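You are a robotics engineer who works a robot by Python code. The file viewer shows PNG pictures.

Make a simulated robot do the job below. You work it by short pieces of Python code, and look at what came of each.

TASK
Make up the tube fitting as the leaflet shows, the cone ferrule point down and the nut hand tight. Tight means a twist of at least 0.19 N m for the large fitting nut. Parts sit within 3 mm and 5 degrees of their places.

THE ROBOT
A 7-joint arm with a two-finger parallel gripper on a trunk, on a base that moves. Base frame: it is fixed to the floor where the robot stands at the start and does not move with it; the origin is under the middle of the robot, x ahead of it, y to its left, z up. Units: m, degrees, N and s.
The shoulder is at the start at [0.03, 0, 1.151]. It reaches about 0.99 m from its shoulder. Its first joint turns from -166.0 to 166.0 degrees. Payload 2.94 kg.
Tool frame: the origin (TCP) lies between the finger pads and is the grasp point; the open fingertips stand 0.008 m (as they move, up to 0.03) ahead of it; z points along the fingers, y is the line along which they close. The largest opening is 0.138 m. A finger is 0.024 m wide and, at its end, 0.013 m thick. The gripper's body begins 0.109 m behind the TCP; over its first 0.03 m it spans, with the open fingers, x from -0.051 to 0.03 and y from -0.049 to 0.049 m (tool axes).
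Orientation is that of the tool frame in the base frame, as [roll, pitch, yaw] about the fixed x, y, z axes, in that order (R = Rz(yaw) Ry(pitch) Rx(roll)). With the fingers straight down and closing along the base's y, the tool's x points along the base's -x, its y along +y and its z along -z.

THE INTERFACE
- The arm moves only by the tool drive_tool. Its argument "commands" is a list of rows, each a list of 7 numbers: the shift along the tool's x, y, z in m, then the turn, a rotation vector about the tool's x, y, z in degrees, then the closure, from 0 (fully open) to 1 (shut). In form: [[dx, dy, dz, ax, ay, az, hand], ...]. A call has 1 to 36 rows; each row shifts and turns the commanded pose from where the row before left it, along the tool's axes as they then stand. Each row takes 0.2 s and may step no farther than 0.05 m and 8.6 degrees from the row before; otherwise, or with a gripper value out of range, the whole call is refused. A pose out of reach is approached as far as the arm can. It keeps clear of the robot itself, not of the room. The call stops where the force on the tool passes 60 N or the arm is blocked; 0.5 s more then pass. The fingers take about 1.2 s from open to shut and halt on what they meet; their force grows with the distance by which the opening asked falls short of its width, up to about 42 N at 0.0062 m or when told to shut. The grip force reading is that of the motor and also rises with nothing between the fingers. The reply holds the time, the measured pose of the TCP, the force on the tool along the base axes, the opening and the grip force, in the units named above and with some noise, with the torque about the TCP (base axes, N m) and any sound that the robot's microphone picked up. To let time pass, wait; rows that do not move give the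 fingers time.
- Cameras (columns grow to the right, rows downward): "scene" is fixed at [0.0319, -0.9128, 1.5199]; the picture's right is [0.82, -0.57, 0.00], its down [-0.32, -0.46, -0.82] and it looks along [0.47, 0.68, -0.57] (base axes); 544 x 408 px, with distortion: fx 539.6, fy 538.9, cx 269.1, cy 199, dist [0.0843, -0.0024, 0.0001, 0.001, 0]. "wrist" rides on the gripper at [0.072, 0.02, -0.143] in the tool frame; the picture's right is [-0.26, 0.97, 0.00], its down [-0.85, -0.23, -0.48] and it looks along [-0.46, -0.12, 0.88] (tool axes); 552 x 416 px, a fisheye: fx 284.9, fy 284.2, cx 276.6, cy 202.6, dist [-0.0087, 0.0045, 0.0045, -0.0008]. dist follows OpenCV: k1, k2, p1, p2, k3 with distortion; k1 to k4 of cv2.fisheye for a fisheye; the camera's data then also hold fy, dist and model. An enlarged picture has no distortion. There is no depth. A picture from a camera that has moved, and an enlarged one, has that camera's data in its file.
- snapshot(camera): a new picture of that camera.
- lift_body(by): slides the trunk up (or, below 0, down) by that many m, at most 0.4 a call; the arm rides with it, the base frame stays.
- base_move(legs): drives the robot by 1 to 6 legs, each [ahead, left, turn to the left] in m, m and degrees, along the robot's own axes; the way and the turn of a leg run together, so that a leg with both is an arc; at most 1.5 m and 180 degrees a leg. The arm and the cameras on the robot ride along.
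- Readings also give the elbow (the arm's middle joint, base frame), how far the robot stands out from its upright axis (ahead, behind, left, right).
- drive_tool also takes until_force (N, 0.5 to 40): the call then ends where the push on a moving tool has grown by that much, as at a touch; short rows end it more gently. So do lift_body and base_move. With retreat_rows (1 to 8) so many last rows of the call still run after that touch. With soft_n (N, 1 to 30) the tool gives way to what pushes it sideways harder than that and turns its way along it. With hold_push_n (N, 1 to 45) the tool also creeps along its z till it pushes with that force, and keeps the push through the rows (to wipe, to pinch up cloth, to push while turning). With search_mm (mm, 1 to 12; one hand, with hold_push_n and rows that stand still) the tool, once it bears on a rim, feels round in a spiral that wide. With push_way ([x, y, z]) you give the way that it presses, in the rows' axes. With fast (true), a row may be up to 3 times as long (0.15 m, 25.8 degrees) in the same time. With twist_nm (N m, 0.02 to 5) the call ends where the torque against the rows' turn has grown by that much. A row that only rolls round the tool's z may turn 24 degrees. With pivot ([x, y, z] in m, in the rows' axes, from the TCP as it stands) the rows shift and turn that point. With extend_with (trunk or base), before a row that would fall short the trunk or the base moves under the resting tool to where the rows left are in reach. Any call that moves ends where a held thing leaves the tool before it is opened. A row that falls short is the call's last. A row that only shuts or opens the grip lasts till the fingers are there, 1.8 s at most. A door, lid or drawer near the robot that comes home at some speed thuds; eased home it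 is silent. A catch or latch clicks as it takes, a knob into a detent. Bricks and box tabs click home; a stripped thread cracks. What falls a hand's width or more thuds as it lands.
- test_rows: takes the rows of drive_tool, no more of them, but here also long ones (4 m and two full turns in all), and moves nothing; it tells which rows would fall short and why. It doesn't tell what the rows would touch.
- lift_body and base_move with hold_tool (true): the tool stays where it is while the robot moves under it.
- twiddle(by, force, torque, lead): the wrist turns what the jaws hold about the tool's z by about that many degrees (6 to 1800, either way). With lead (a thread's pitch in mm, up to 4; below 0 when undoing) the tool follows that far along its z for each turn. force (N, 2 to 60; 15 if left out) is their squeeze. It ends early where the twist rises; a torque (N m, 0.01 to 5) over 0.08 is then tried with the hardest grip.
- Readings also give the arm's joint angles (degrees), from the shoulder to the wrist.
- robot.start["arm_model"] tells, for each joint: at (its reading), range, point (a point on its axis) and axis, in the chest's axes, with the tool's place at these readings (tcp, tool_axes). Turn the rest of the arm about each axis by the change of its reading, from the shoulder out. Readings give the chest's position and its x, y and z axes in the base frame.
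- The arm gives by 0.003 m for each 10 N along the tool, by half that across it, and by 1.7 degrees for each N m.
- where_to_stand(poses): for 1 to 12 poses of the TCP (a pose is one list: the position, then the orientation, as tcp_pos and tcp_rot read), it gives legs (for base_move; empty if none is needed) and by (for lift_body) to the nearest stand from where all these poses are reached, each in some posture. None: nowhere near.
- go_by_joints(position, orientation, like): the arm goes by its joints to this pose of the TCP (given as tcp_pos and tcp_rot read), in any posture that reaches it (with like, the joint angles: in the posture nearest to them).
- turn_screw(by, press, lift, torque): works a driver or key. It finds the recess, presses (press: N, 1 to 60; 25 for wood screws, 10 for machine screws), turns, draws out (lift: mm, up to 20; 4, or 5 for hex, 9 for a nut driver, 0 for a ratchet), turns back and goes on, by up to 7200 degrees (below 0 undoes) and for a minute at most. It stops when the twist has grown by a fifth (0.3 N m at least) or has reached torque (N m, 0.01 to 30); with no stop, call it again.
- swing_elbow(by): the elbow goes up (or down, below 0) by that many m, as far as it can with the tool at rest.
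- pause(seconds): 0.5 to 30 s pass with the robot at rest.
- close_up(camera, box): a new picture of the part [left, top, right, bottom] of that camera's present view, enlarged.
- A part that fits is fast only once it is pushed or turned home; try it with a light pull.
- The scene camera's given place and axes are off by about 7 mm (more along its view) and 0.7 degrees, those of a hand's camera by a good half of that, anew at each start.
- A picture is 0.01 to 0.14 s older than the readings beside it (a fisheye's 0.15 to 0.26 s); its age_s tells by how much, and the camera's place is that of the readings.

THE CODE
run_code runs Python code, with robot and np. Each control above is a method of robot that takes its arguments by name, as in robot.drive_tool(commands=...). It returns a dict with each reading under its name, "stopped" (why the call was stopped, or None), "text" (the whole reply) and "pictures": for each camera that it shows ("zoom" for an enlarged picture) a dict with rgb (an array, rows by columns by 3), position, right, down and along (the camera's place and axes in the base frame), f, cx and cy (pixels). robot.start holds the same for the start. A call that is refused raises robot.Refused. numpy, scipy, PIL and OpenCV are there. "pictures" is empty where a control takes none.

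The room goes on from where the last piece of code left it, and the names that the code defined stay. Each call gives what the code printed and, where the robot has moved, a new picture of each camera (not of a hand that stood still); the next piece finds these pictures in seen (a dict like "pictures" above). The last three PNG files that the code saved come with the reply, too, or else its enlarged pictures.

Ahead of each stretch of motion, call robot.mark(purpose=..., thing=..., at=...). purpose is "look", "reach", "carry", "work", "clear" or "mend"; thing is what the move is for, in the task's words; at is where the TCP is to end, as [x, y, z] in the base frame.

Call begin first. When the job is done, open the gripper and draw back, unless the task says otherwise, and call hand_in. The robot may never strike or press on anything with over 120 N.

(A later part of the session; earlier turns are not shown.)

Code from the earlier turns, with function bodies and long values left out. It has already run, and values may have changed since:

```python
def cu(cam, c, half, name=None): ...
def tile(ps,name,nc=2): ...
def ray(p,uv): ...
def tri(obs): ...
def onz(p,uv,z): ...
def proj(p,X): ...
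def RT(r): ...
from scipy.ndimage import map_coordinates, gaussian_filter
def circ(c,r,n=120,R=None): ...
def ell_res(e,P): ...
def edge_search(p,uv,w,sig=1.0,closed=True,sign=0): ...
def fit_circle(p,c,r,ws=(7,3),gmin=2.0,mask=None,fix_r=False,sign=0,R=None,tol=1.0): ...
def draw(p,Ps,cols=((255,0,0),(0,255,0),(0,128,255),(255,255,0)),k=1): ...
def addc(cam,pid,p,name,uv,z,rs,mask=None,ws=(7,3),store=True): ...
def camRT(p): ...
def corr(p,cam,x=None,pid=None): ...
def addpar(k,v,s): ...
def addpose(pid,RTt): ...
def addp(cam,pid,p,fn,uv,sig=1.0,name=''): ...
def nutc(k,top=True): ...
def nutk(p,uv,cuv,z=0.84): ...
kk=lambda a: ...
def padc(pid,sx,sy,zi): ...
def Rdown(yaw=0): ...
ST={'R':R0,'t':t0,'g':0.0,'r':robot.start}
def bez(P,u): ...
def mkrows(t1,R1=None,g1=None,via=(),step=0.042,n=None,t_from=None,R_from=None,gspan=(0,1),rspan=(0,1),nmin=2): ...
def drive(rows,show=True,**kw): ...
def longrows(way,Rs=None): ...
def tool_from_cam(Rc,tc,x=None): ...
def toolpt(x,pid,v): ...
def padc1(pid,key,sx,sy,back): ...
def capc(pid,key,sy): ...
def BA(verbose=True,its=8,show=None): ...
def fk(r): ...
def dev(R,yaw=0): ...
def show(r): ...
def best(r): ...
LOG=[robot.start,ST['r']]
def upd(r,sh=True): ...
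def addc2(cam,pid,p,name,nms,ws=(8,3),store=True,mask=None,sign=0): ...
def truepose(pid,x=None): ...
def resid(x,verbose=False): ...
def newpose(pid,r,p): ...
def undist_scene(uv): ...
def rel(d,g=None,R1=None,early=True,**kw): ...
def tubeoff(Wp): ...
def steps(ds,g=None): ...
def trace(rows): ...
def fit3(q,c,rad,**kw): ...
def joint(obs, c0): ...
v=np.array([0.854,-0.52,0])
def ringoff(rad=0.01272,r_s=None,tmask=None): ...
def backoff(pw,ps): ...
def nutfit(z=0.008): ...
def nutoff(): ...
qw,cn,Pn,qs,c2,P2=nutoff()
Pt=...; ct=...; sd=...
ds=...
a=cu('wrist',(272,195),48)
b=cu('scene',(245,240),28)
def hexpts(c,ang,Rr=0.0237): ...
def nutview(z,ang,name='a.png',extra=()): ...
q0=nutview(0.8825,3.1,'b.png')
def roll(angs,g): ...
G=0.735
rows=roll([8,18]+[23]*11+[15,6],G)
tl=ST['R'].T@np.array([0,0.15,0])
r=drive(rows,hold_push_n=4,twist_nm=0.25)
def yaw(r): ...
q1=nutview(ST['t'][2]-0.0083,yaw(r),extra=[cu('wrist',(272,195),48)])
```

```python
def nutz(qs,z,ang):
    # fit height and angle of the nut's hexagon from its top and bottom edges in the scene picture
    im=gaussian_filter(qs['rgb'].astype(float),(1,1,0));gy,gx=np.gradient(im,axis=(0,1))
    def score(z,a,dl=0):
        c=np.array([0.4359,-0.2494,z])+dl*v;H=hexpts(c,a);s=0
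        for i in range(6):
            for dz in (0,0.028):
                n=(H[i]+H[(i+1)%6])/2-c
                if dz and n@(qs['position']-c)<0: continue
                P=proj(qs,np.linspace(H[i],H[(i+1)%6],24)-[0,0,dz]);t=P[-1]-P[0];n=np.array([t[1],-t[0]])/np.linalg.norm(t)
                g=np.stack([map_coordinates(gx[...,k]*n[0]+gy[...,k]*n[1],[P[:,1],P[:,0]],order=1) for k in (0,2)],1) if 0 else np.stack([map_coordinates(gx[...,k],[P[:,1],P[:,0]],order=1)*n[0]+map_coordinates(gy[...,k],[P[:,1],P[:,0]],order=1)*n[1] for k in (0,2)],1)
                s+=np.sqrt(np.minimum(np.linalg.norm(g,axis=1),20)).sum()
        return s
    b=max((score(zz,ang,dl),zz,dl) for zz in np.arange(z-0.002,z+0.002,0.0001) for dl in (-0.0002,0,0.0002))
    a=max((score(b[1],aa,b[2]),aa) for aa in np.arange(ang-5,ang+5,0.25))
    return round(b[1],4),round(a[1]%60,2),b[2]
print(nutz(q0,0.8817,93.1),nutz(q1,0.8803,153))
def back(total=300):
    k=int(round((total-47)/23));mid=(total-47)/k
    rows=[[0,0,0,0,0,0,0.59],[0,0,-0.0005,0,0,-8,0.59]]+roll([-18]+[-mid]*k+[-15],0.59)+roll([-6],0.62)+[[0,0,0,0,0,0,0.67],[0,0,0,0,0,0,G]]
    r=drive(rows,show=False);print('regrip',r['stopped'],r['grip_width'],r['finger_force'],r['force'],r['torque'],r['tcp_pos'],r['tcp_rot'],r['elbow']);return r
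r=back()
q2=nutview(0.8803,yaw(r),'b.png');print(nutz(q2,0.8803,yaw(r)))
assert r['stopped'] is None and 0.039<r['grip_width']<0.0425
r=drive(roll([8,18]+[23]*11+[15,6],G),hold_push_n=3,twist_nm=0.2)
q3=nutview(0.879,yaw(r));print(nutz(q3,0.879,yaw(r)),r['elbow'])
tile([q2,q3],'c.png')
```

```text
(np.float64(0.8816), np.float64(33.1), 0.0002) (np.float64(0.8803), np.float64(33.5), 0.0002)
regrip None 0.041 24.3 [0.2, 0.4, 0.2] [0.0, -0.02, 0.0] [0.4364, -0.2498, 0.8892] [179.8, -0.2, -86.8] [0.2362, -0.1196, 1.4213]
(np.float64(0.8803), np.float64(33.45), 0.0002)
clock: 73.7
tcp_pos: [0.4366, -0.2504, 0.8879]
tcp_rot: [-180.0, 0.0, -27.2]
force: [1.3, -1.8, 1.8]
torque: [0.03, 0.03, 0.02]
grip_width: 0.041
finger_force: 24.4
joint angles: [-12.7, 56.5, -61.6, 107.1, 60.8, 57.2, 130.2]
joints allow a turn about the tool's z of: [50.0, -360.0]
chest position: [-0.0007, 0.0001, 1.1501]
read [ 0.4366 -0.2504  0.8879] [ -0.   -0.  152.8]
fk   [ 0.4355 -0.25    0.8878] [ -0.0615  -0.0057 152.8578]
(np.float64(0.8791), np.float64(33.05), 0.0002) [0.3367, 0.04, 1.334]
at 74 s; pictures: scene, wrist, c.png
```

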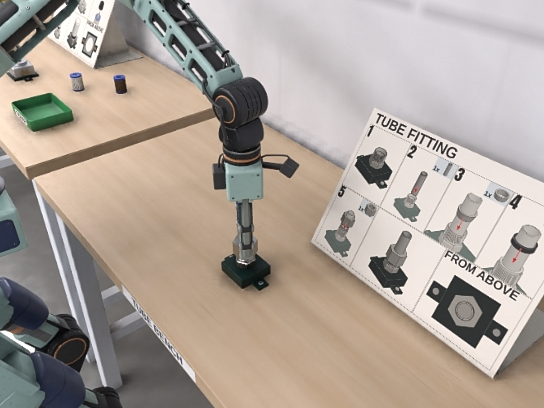

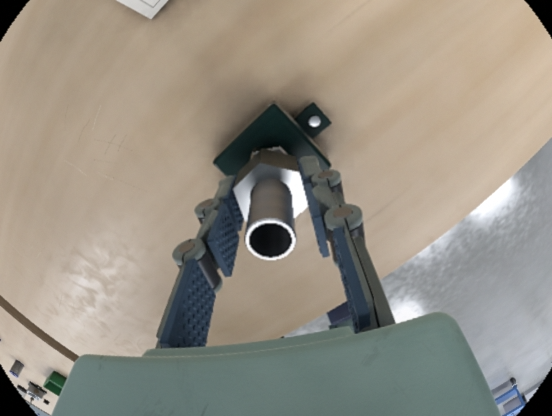

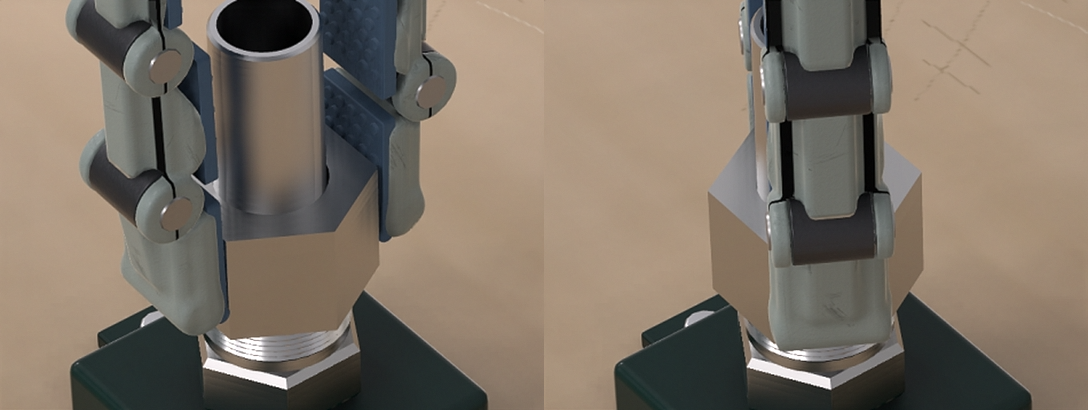

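```python
r=back()
assert r['stopped'] is None and 0.039<r['grip_width']<0.0425
r=drive(roll([8]+[15]*19+[7],G),hold_push_n=3,twist_nm=0.15)
q3=nutview(0.8778,yaw(r));print(nutz(q3,0.8778,yaw(r)),r['elbow'])
tile([q3,cu('wrist',(272,195),48)],'c.png')
```

```text
regrip None 0.041 25.2 [3.2, -1.4, -0.8] [0.03, 0.02, 0.0] [0.4354, -0.25, 0.887] [-179.9, 0.2, -87.2] [0.2326, -0.1336, 1.4213]
clock: 83.1
tcp_pos: [0.437, -0.2498, 0.8857]
tcp_rot: [180.0, -0.1, -27.1]
force: [2.1, 0.3, 1.6]
torque: [0.04, 0.07, 0.06]
grip_width: 0.041
finger_force: 24.6
joint angles: [-11.0, 54.5, -58.5, 107.0, 58.2, 54.8, 131.7]
joints allow a turn about the tool's z of: [50.0, -360.0]
chest position: [-0.0005, 0.0002, 1.1495]
read [ 0.437  -0.2498  0.8857] [ -0.1334   0.0322 152.8999]
fk   [ 0.4361 -0.2498  0.8849] [ -0.0045  -0.0146 152.9383]
(np.float64(0.8778), np.float64(33.9), 0.0002) [0.3326, 0.0291, 1.3451]
at 83 s; pictures: scene, wrist, c.png
```

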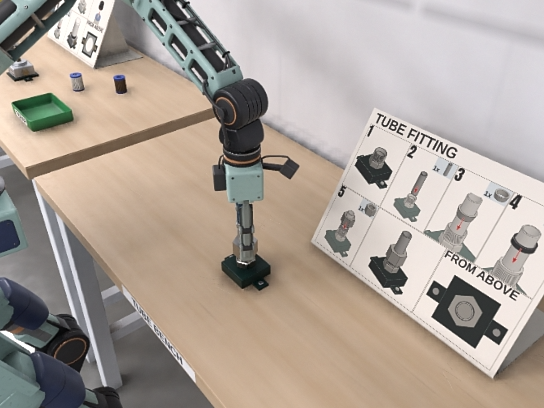

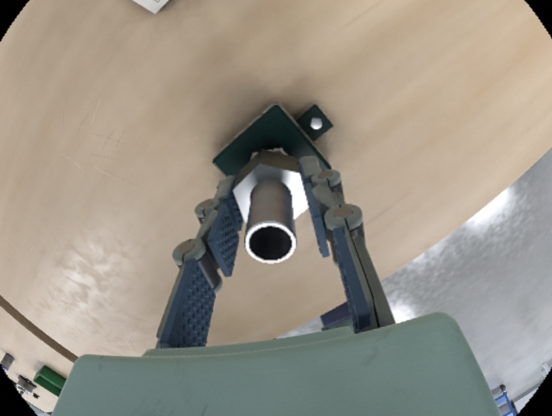

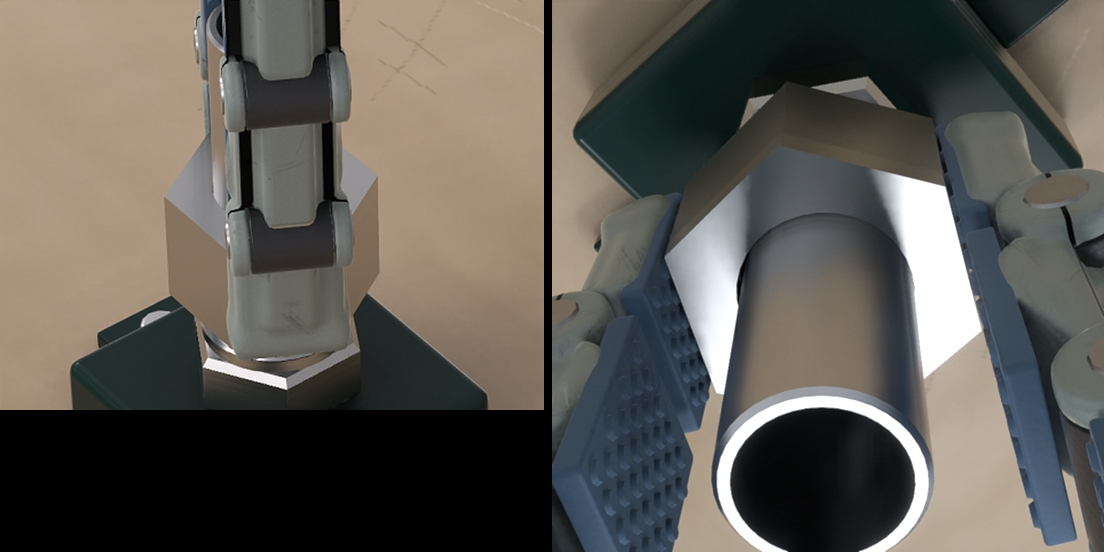

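```python
def back(total=300,sh=(0,0,0.0007)):
    k=int(np.ceil((total-47)/23.5));mid=(total-47)/k
    rows=[[0,0,0,0,0,0,0.59],[*map(float,ST['R'].T@np.array(sh)),0,0,-8,0.59]]+roll([-18]+[-mid]*k+[-15],0.59)+roll([-6],0.62)+[[0,0,0,0,0,0,0.67],[0,0,0,0,0,0,G]]
    r=drive(rows,show=False);print('regrip',r['stopped'],r['grip_width'],r['finger_force'],r['force'],r['torque'],r['tcp_pos'],r['tcp_rot'],r['elbow']);return r
r=back(sh=(0.0003,0,0.001))
assert r['stopped'] is None and 0.039<r['grip_width']<0.0425
r=drive(roll([7]+[13]*22+[7],G),hold_push_n=3,twist_nm=0.15)
q3=nutview(0.8768,yaw(r));print(nutz(q3,0.8768,yaw(r)),r['elbow'])
tile([q3,cu('wrist',(272,195),48)],'c.png')
```

```text
regrip None 0.041 24.6 [1.1, -0.7, 0.0] [0.22, -0.14, 0.03] [0.4366, -0.2496, 0.8857] [-179.8, 0.1, -86.9] [0.2239, -0.1476, 1.4196]
clock: 93.2
tcp_pos: [0.4362, -0.2506, 0.8844]
tcp_rot: [-179.9, -0.1, -27.1]
force: [0.3, 0.3, 1.7]
torque: [-0.03, 0.07, 0.07]
grip_width: 0.041
finger_force: 24.0
joint angles: [-9.5, 52.8, -55.9, 107.1, 56.0, 52.9, 132.9]
joints allow a turn about the tool's z of: [50.0, -360.0]
chest position: [-0.0009, 0.0002, 1.1495]
read [ 0.4362 -0.2506  0.8844] [ -0.1656  -0.1013 152.9   ]
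fk   [ 0.4354 -0.2493  0.8837] [ -0.0335  -0.1735 153.01  ]
(np.float64(0.8765), np.float64(33.65), 0.0002) [0.3296, 0.0201, 1.3539]
at 93 s; pictures: scene, wrist, c.png
```

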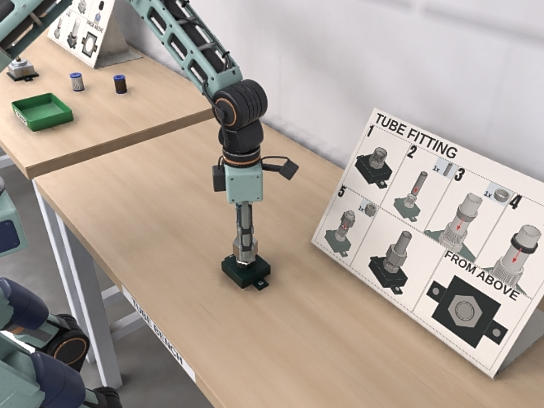

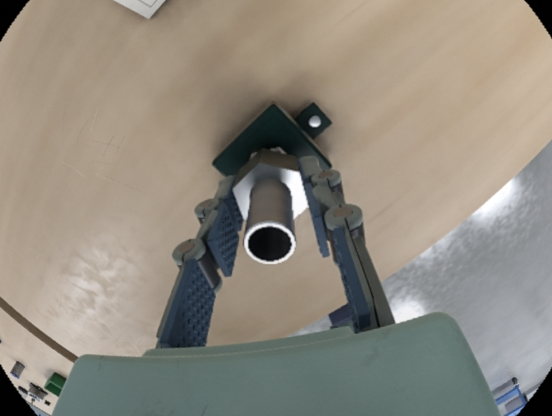

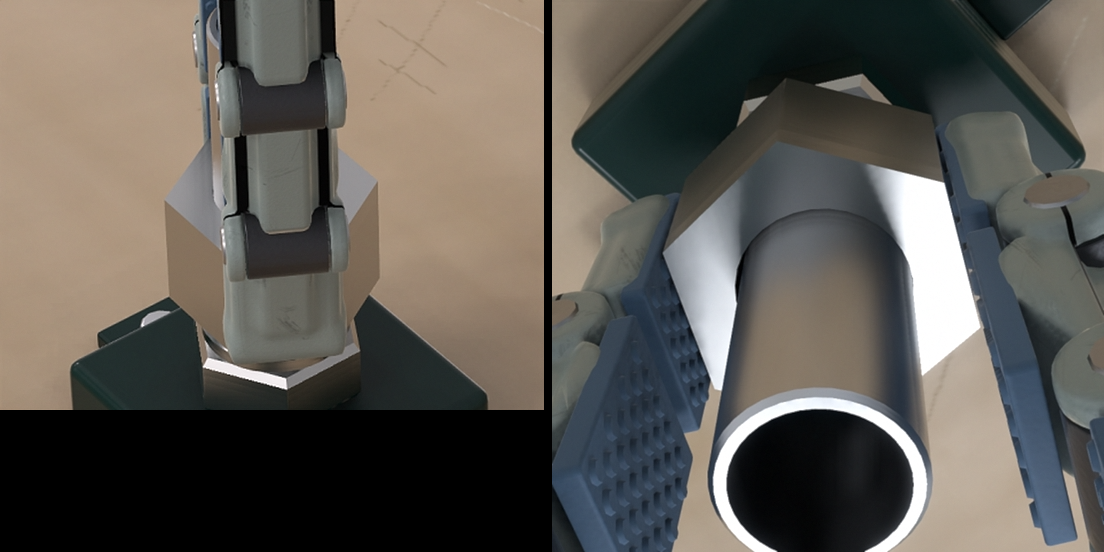

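```python
r=back(sh=(0.0001,0,0.001))
assert r['stopped'] is None and 0.039<r['grip_width']<0.0425
r=drive(roll([5.5]+[8.5]*34+[5.5],G),hold_push_n=3,twist_nm=0.15)
q3=nutview(0.8758,yaw(r));print(nutz(q3,0.8758,yaw(r)),r['elbow'])
tile([q3,cu('wrist',(272,195),48)],'c.png')
```

```text
regrip None 0.041 24.4 [-0.8, -0.1, 1.1] [-0.06, -0.1, -0.03] [0.4364, -0.2506, 0.8842] [-179.9, 0.2, -86.9] [0.2192, -0.16, 1.4185]
clock: 105.7
tcp_pos: [0.4364, -0.2508, 0.8836]
tcp_rot: [-179.9, 0.1, -27.1]
force: [1.0, 3.5, 3.5]
torque: [-0.17, -0.17, 0.05]
grip_width: 0.041
finger_force: 24.3
joint angles: [-8.2, 51.8, -54.0, 106.9, 54.4, 51.7, 134.0]
joints allow a turn about the tool's z of: [50.0, -360.0]
chest position: [-0.0002, -0.0005, 1.1503]
read [ 0.4364 -0.2508  0.8836] [  0.1013  -0.1656 152.8998]
fk   [ 0.4365 -0.251   0.8833] [ -0.036   -0.2198 152.8809]
(np.float64(0.8753), np.float64(33.4), 0.0002) [0.3245, 0.0117, 1.3573]
at 106 s; pictures: scene, wrist, c.png
```

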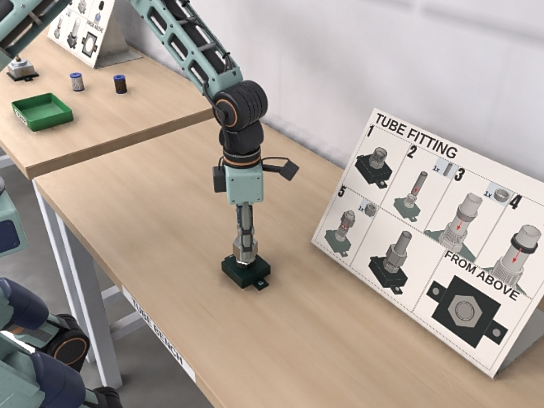

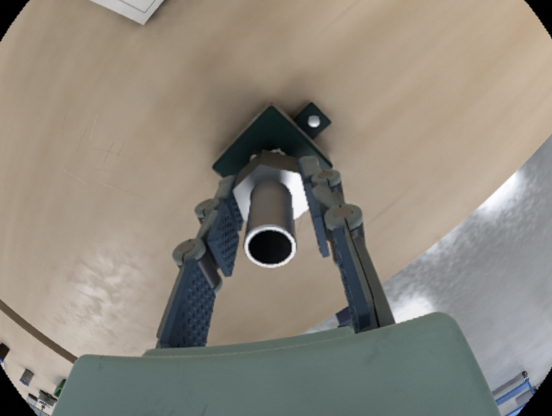

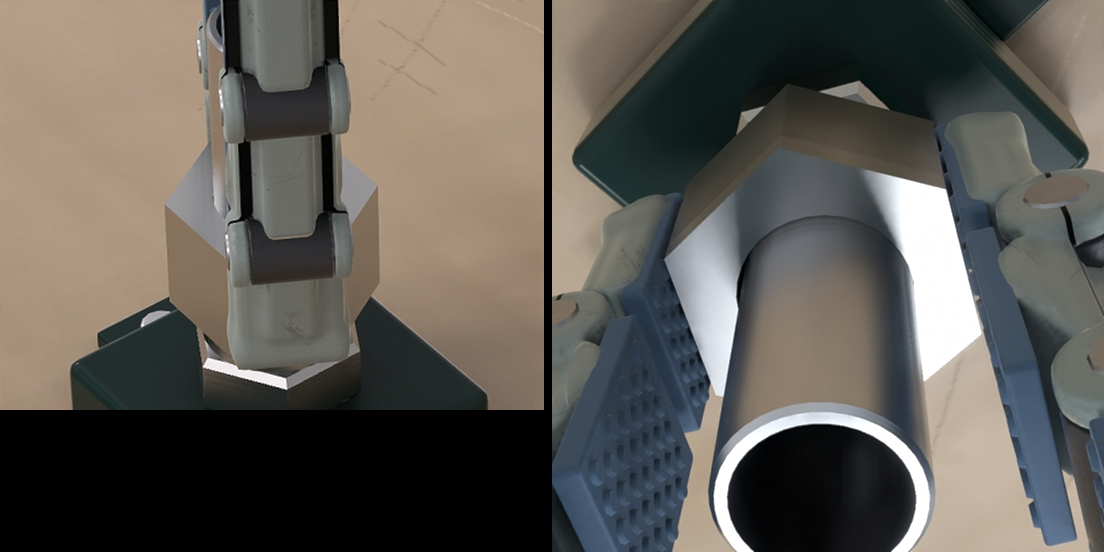

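```python
r=back(sh=(0.0001,0.0003,0.001))
assert r['stopped'] is None and 0.039<r['grip_width']<0.0425
r=drive(roll([5.5]+[8.5]*34+[5.5],G),hold_push_n=3,twist_nm=0.15)
q3=nutview(0.875,yaw(r));print(nutz(q3,0.875,yaw(r)),r['elbow'])
tile([q3,cu('wrist',(272,195),48)],'c.png')
```

```text
regrip None 0.041 24.3 [-0.1, -0.2, -0.1] [0.08, -0.31, 0.04] [0.4359, -0.2507, 0.8833] [179.7, -0.2, -87.0] [0.2155, -0.1619, 1.4135]
clock: 112.7
tcp_pos: [0.4361, -0.2507, 0.8835]
tcp_rot: [179.6, -0.1, -141.1]
force: [-0.2, 0.6, 1.8]
torque: [0.24, 0.31, -0.15]
grip_width: 0.041
finger_force: 23.9
joint angles: [33.5, 37.0, 2.3, 106.8, -2.4, 36.6, -68.6]
joints allow a turn about the tool's z of: [290.0, -150.0]
chest position: [-0.0, -0.0007, 1.1498]
stopped in row 9: the torque grew by the amount asked; the commanded pose is now the measured one
read [ 0.4361 -0.2507  0.8835] [ 0.3506  0.2319 38.8995]
fk   [ 0.4354 -0.2511  0.8827] [ 0.2496  0.2716 38.8728]
(np.float64(0.8751), np.float64(38.4), 0.0002) [0.2343, -0.1338, 1.414]
at 113 s; pictures: scene, wrist, c.png
```

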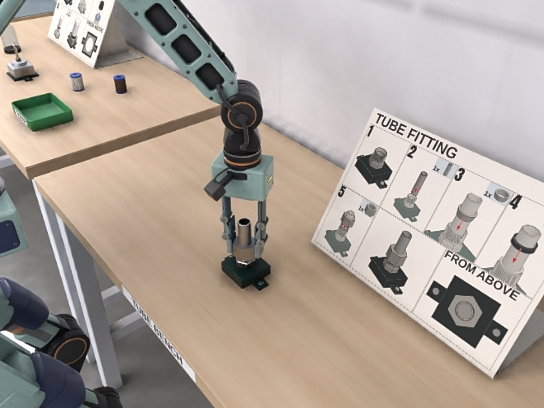

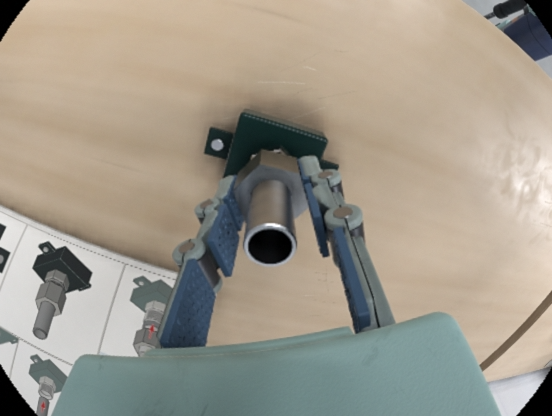

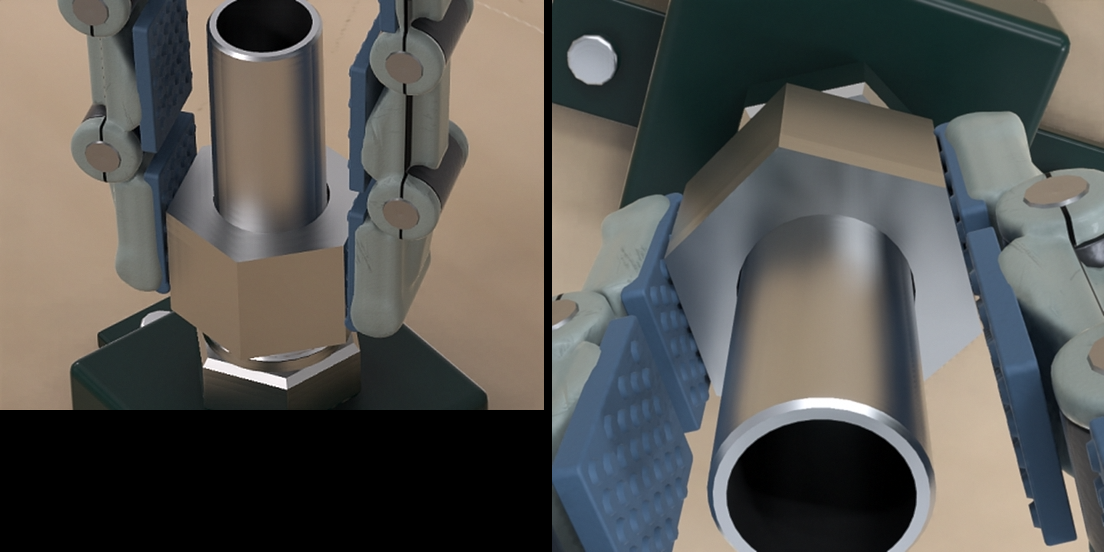

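```python
r=drive(roll([0.8]*6+[0,0],G),twist_nm=0.5)
q3=nutview(0.875,yaw(r));print(nutz(q3,0.875,yaw(r)))
```

```text
clock: 115.6
tcp_pos: [0.4361, -0.2507, 0.8835]
tcp_rot: [179.9, -0.1, -145.0]
force: [1.2, -0.7, 0.4]
mean force: [-0.37, -0.09, 0.92]
torque: [0.29, 0.01, 0.22]
grip_width: 0.041
finger_force: 24.3
joint angles: [32.8, 36.9, 1.4, 107.0, -1.4, 36.3, -65.4]
joints allow a turn about the tool's z of: [290.0, -150.0]
chest position: [-0.0, -0.0008, 1.1499]
read [ 0.4361 -0.2507  0.8835] [ 0.0663  0.1274 34.9999]
fk   [ 0.4354 -0.251   0.8827] [ 0.1532  0.1193 34.8506]
(np.float64(0.8751), np.float64(35.0), 0.0002)
at 116 s; pictures: scene, wrist
```

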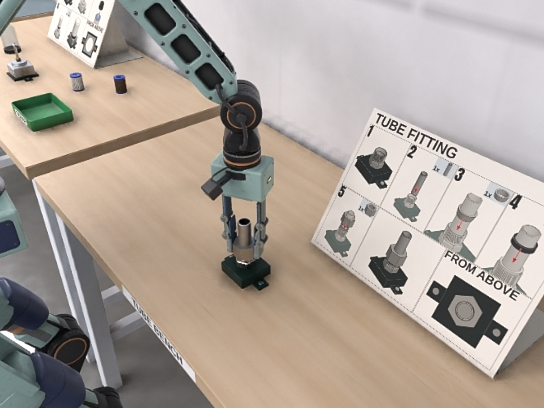

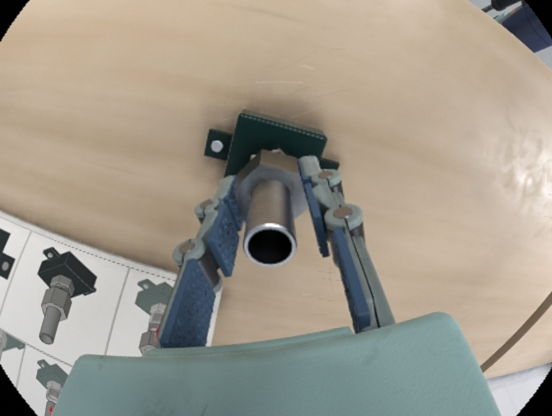

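```python
r=drive(roll([1.0]*6+[0,0],G),twist_nm=0.2)
q3=nutview(0.875,yaw(r));print(nutz(q3,0.875,yaw(r)))
```

```text
clock: 118.0
tcp_pos: [0.436, -0.2507, 0.8834]
tcp_rot: [179.7, -0.2, -149.0]
force: [-0.2, 0.7, 2.4]
torque: [0.3, 0.1, -0.12]
grip_width: 0.041
finger_force: 24.5
joint angles: [32.1, 36.9, 0.5, 107.0, -0.5, 36.3, -62.4]
joints allow a turn about the tool's z of: [280.0, -160.0]
chest position: [-0.0, -0.0008, 1.1499]
stopped in row 5: the torque grew by the amount asked; the commanded pose is now the measured one
read [ 0.436  -0.2507  0.8834] [ 0.2385  0.2763 30.9994]
fk   [ 0.4353 -0.2511  0.8826] [ 0.1543  0.1393 31.1037]
(np.float64(0.8751), np.float64(31.25), 0.0002)
at 118 s; pictures: scene, wrist
```

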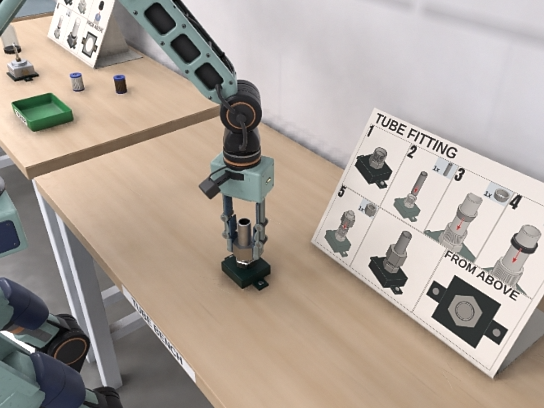

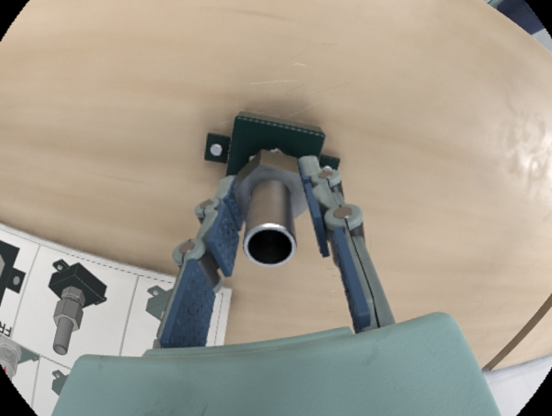

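```python
r=drive(roll([0.6]*3+[0,0],G),twist_nm=0.7)
q3=nutview(0.875,yaw(r));print(nutz(q3,0.875,yaw(r)))
```

```text
clock: 119.8
tcp_pos: [0.436, -0.2507, 0.8834]
tcp_rot: [179.8, -0.2, -150.0]
force: [0.1, 0.8, -0.9]
mean force: [-0.07, -0.17, 0.51]
torque: [-0.29, -0.17, 0.32]
grip_width: 0.041
finger_force: 23.7
joint angles: [31.9, 36.9, 0.2, 106.9, -0.2, 36.4, -61.5]
joints allow a turn about the tool's z of: [280.0, -160.0]
chest position: [-0.0, -0.0008, 1.1498]
read [ 0.436  -0.2507  0.8834] [ 0.143   0.2478 29.9996]
fk   [ 0.4355 -0.2516  0.8829] [ 0.1521  0.1439 29.9212]
(np.float64(0.8751), np.float64(30.25), 0.0002)
at 120 s; pictures: scene, wrist
```

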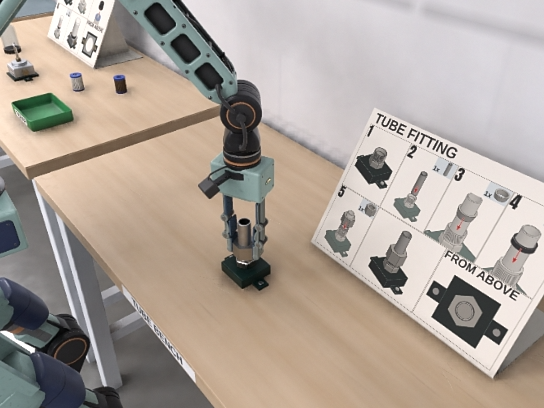

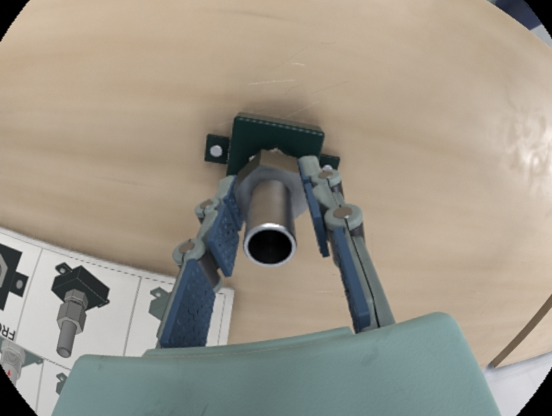

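```python
tgt=[0.40,-0.22,1.04]
robot.mark(purpose='clear',thing='nut',at=tgt)
ST['g']=0.5;t=ST['t']
rows=[[0,0,0,0,0,0,0.5]]+mkrows(tgt,g1=0.2,via=[t+[0,0,0.10],t+[0,0,0.14]],step=0.03)
r=drive(rows)
q3=nutview(0.875,30,'b.png');print(nutz(q3,0.875,30))
pf=cu('scene',(245,250),42);qs=corr(pf,'s')
c,rs,Ps,sd=fit_circle(qs,[0.4357,-0.2500,0.9234],0.0103,ws=(6,4,2),sign=1,gmin=10);print('tube top',c,rs,len(Ps),sd)
tile([pf,cu('scene',(392,262),42)],'c.png')
print([l for x in LOG for l in x['text'].split('\n') if any(w in l.lower() for w in ('sound','crack','thud','click','heard'))])
```

```text
clock: 122.4
tcp_pos: [0.3987, -0.2207, 1.0406]
tcp_rot: [-179.9, 0.0, -150.6]
force: [-0.1, -0.1, -0.7]
torque: [-0.01, -0.03, 0.0]
grip_width: 0.1084
finger_force: 0.1
joint angles: [31.2, 14.8, 0.5, 110.9, -0.1, 54.1, -60.1]
joints allow a turn about the tool's z of: [290.0, -120.0]
chest position: [-0.0, -0.0008, 1.1498]
read [ 0.3987 -0.2207  1.0406] [-0.0978 -0.0257 29.4   ]
fk   [ 0.3997 -0.2206  1.0407] [-0.1098 -0.174  29.4414]
(np.float64(0.8751), np.float64(30.0), 0.0002)
tube top [ 0.4359 -0.2499  0.9234] 0.010233296612997139 120 0.1622436639376681
[]
at 122 s; pictures: scene, wrist, c.png
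```

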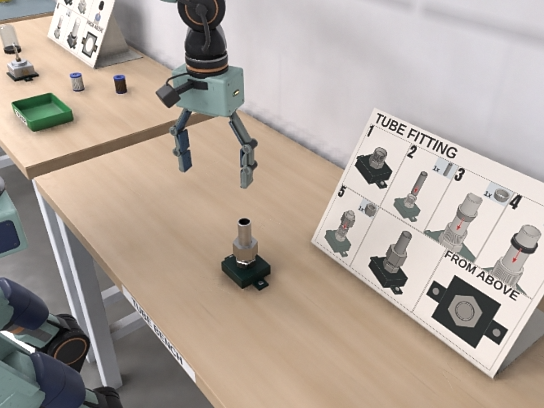

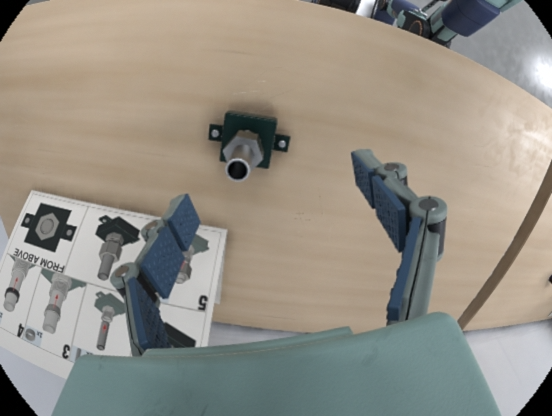

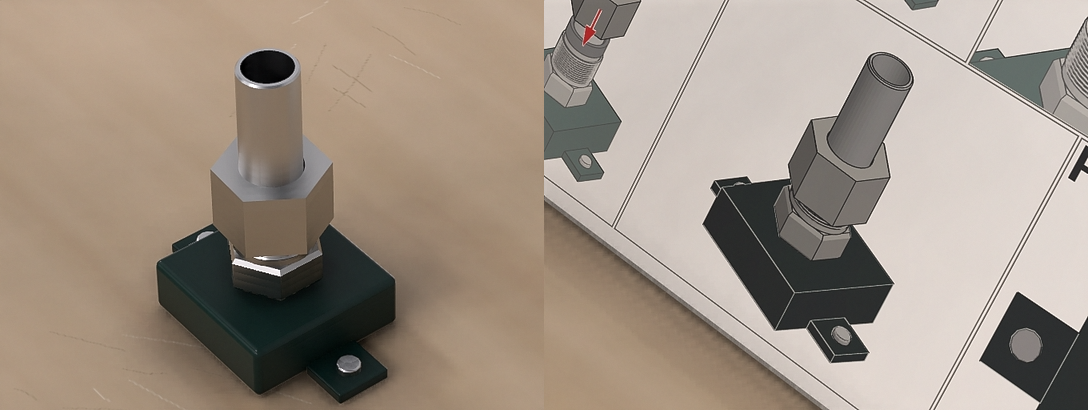

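Request:
hand_in()

```text
Handed in.
```

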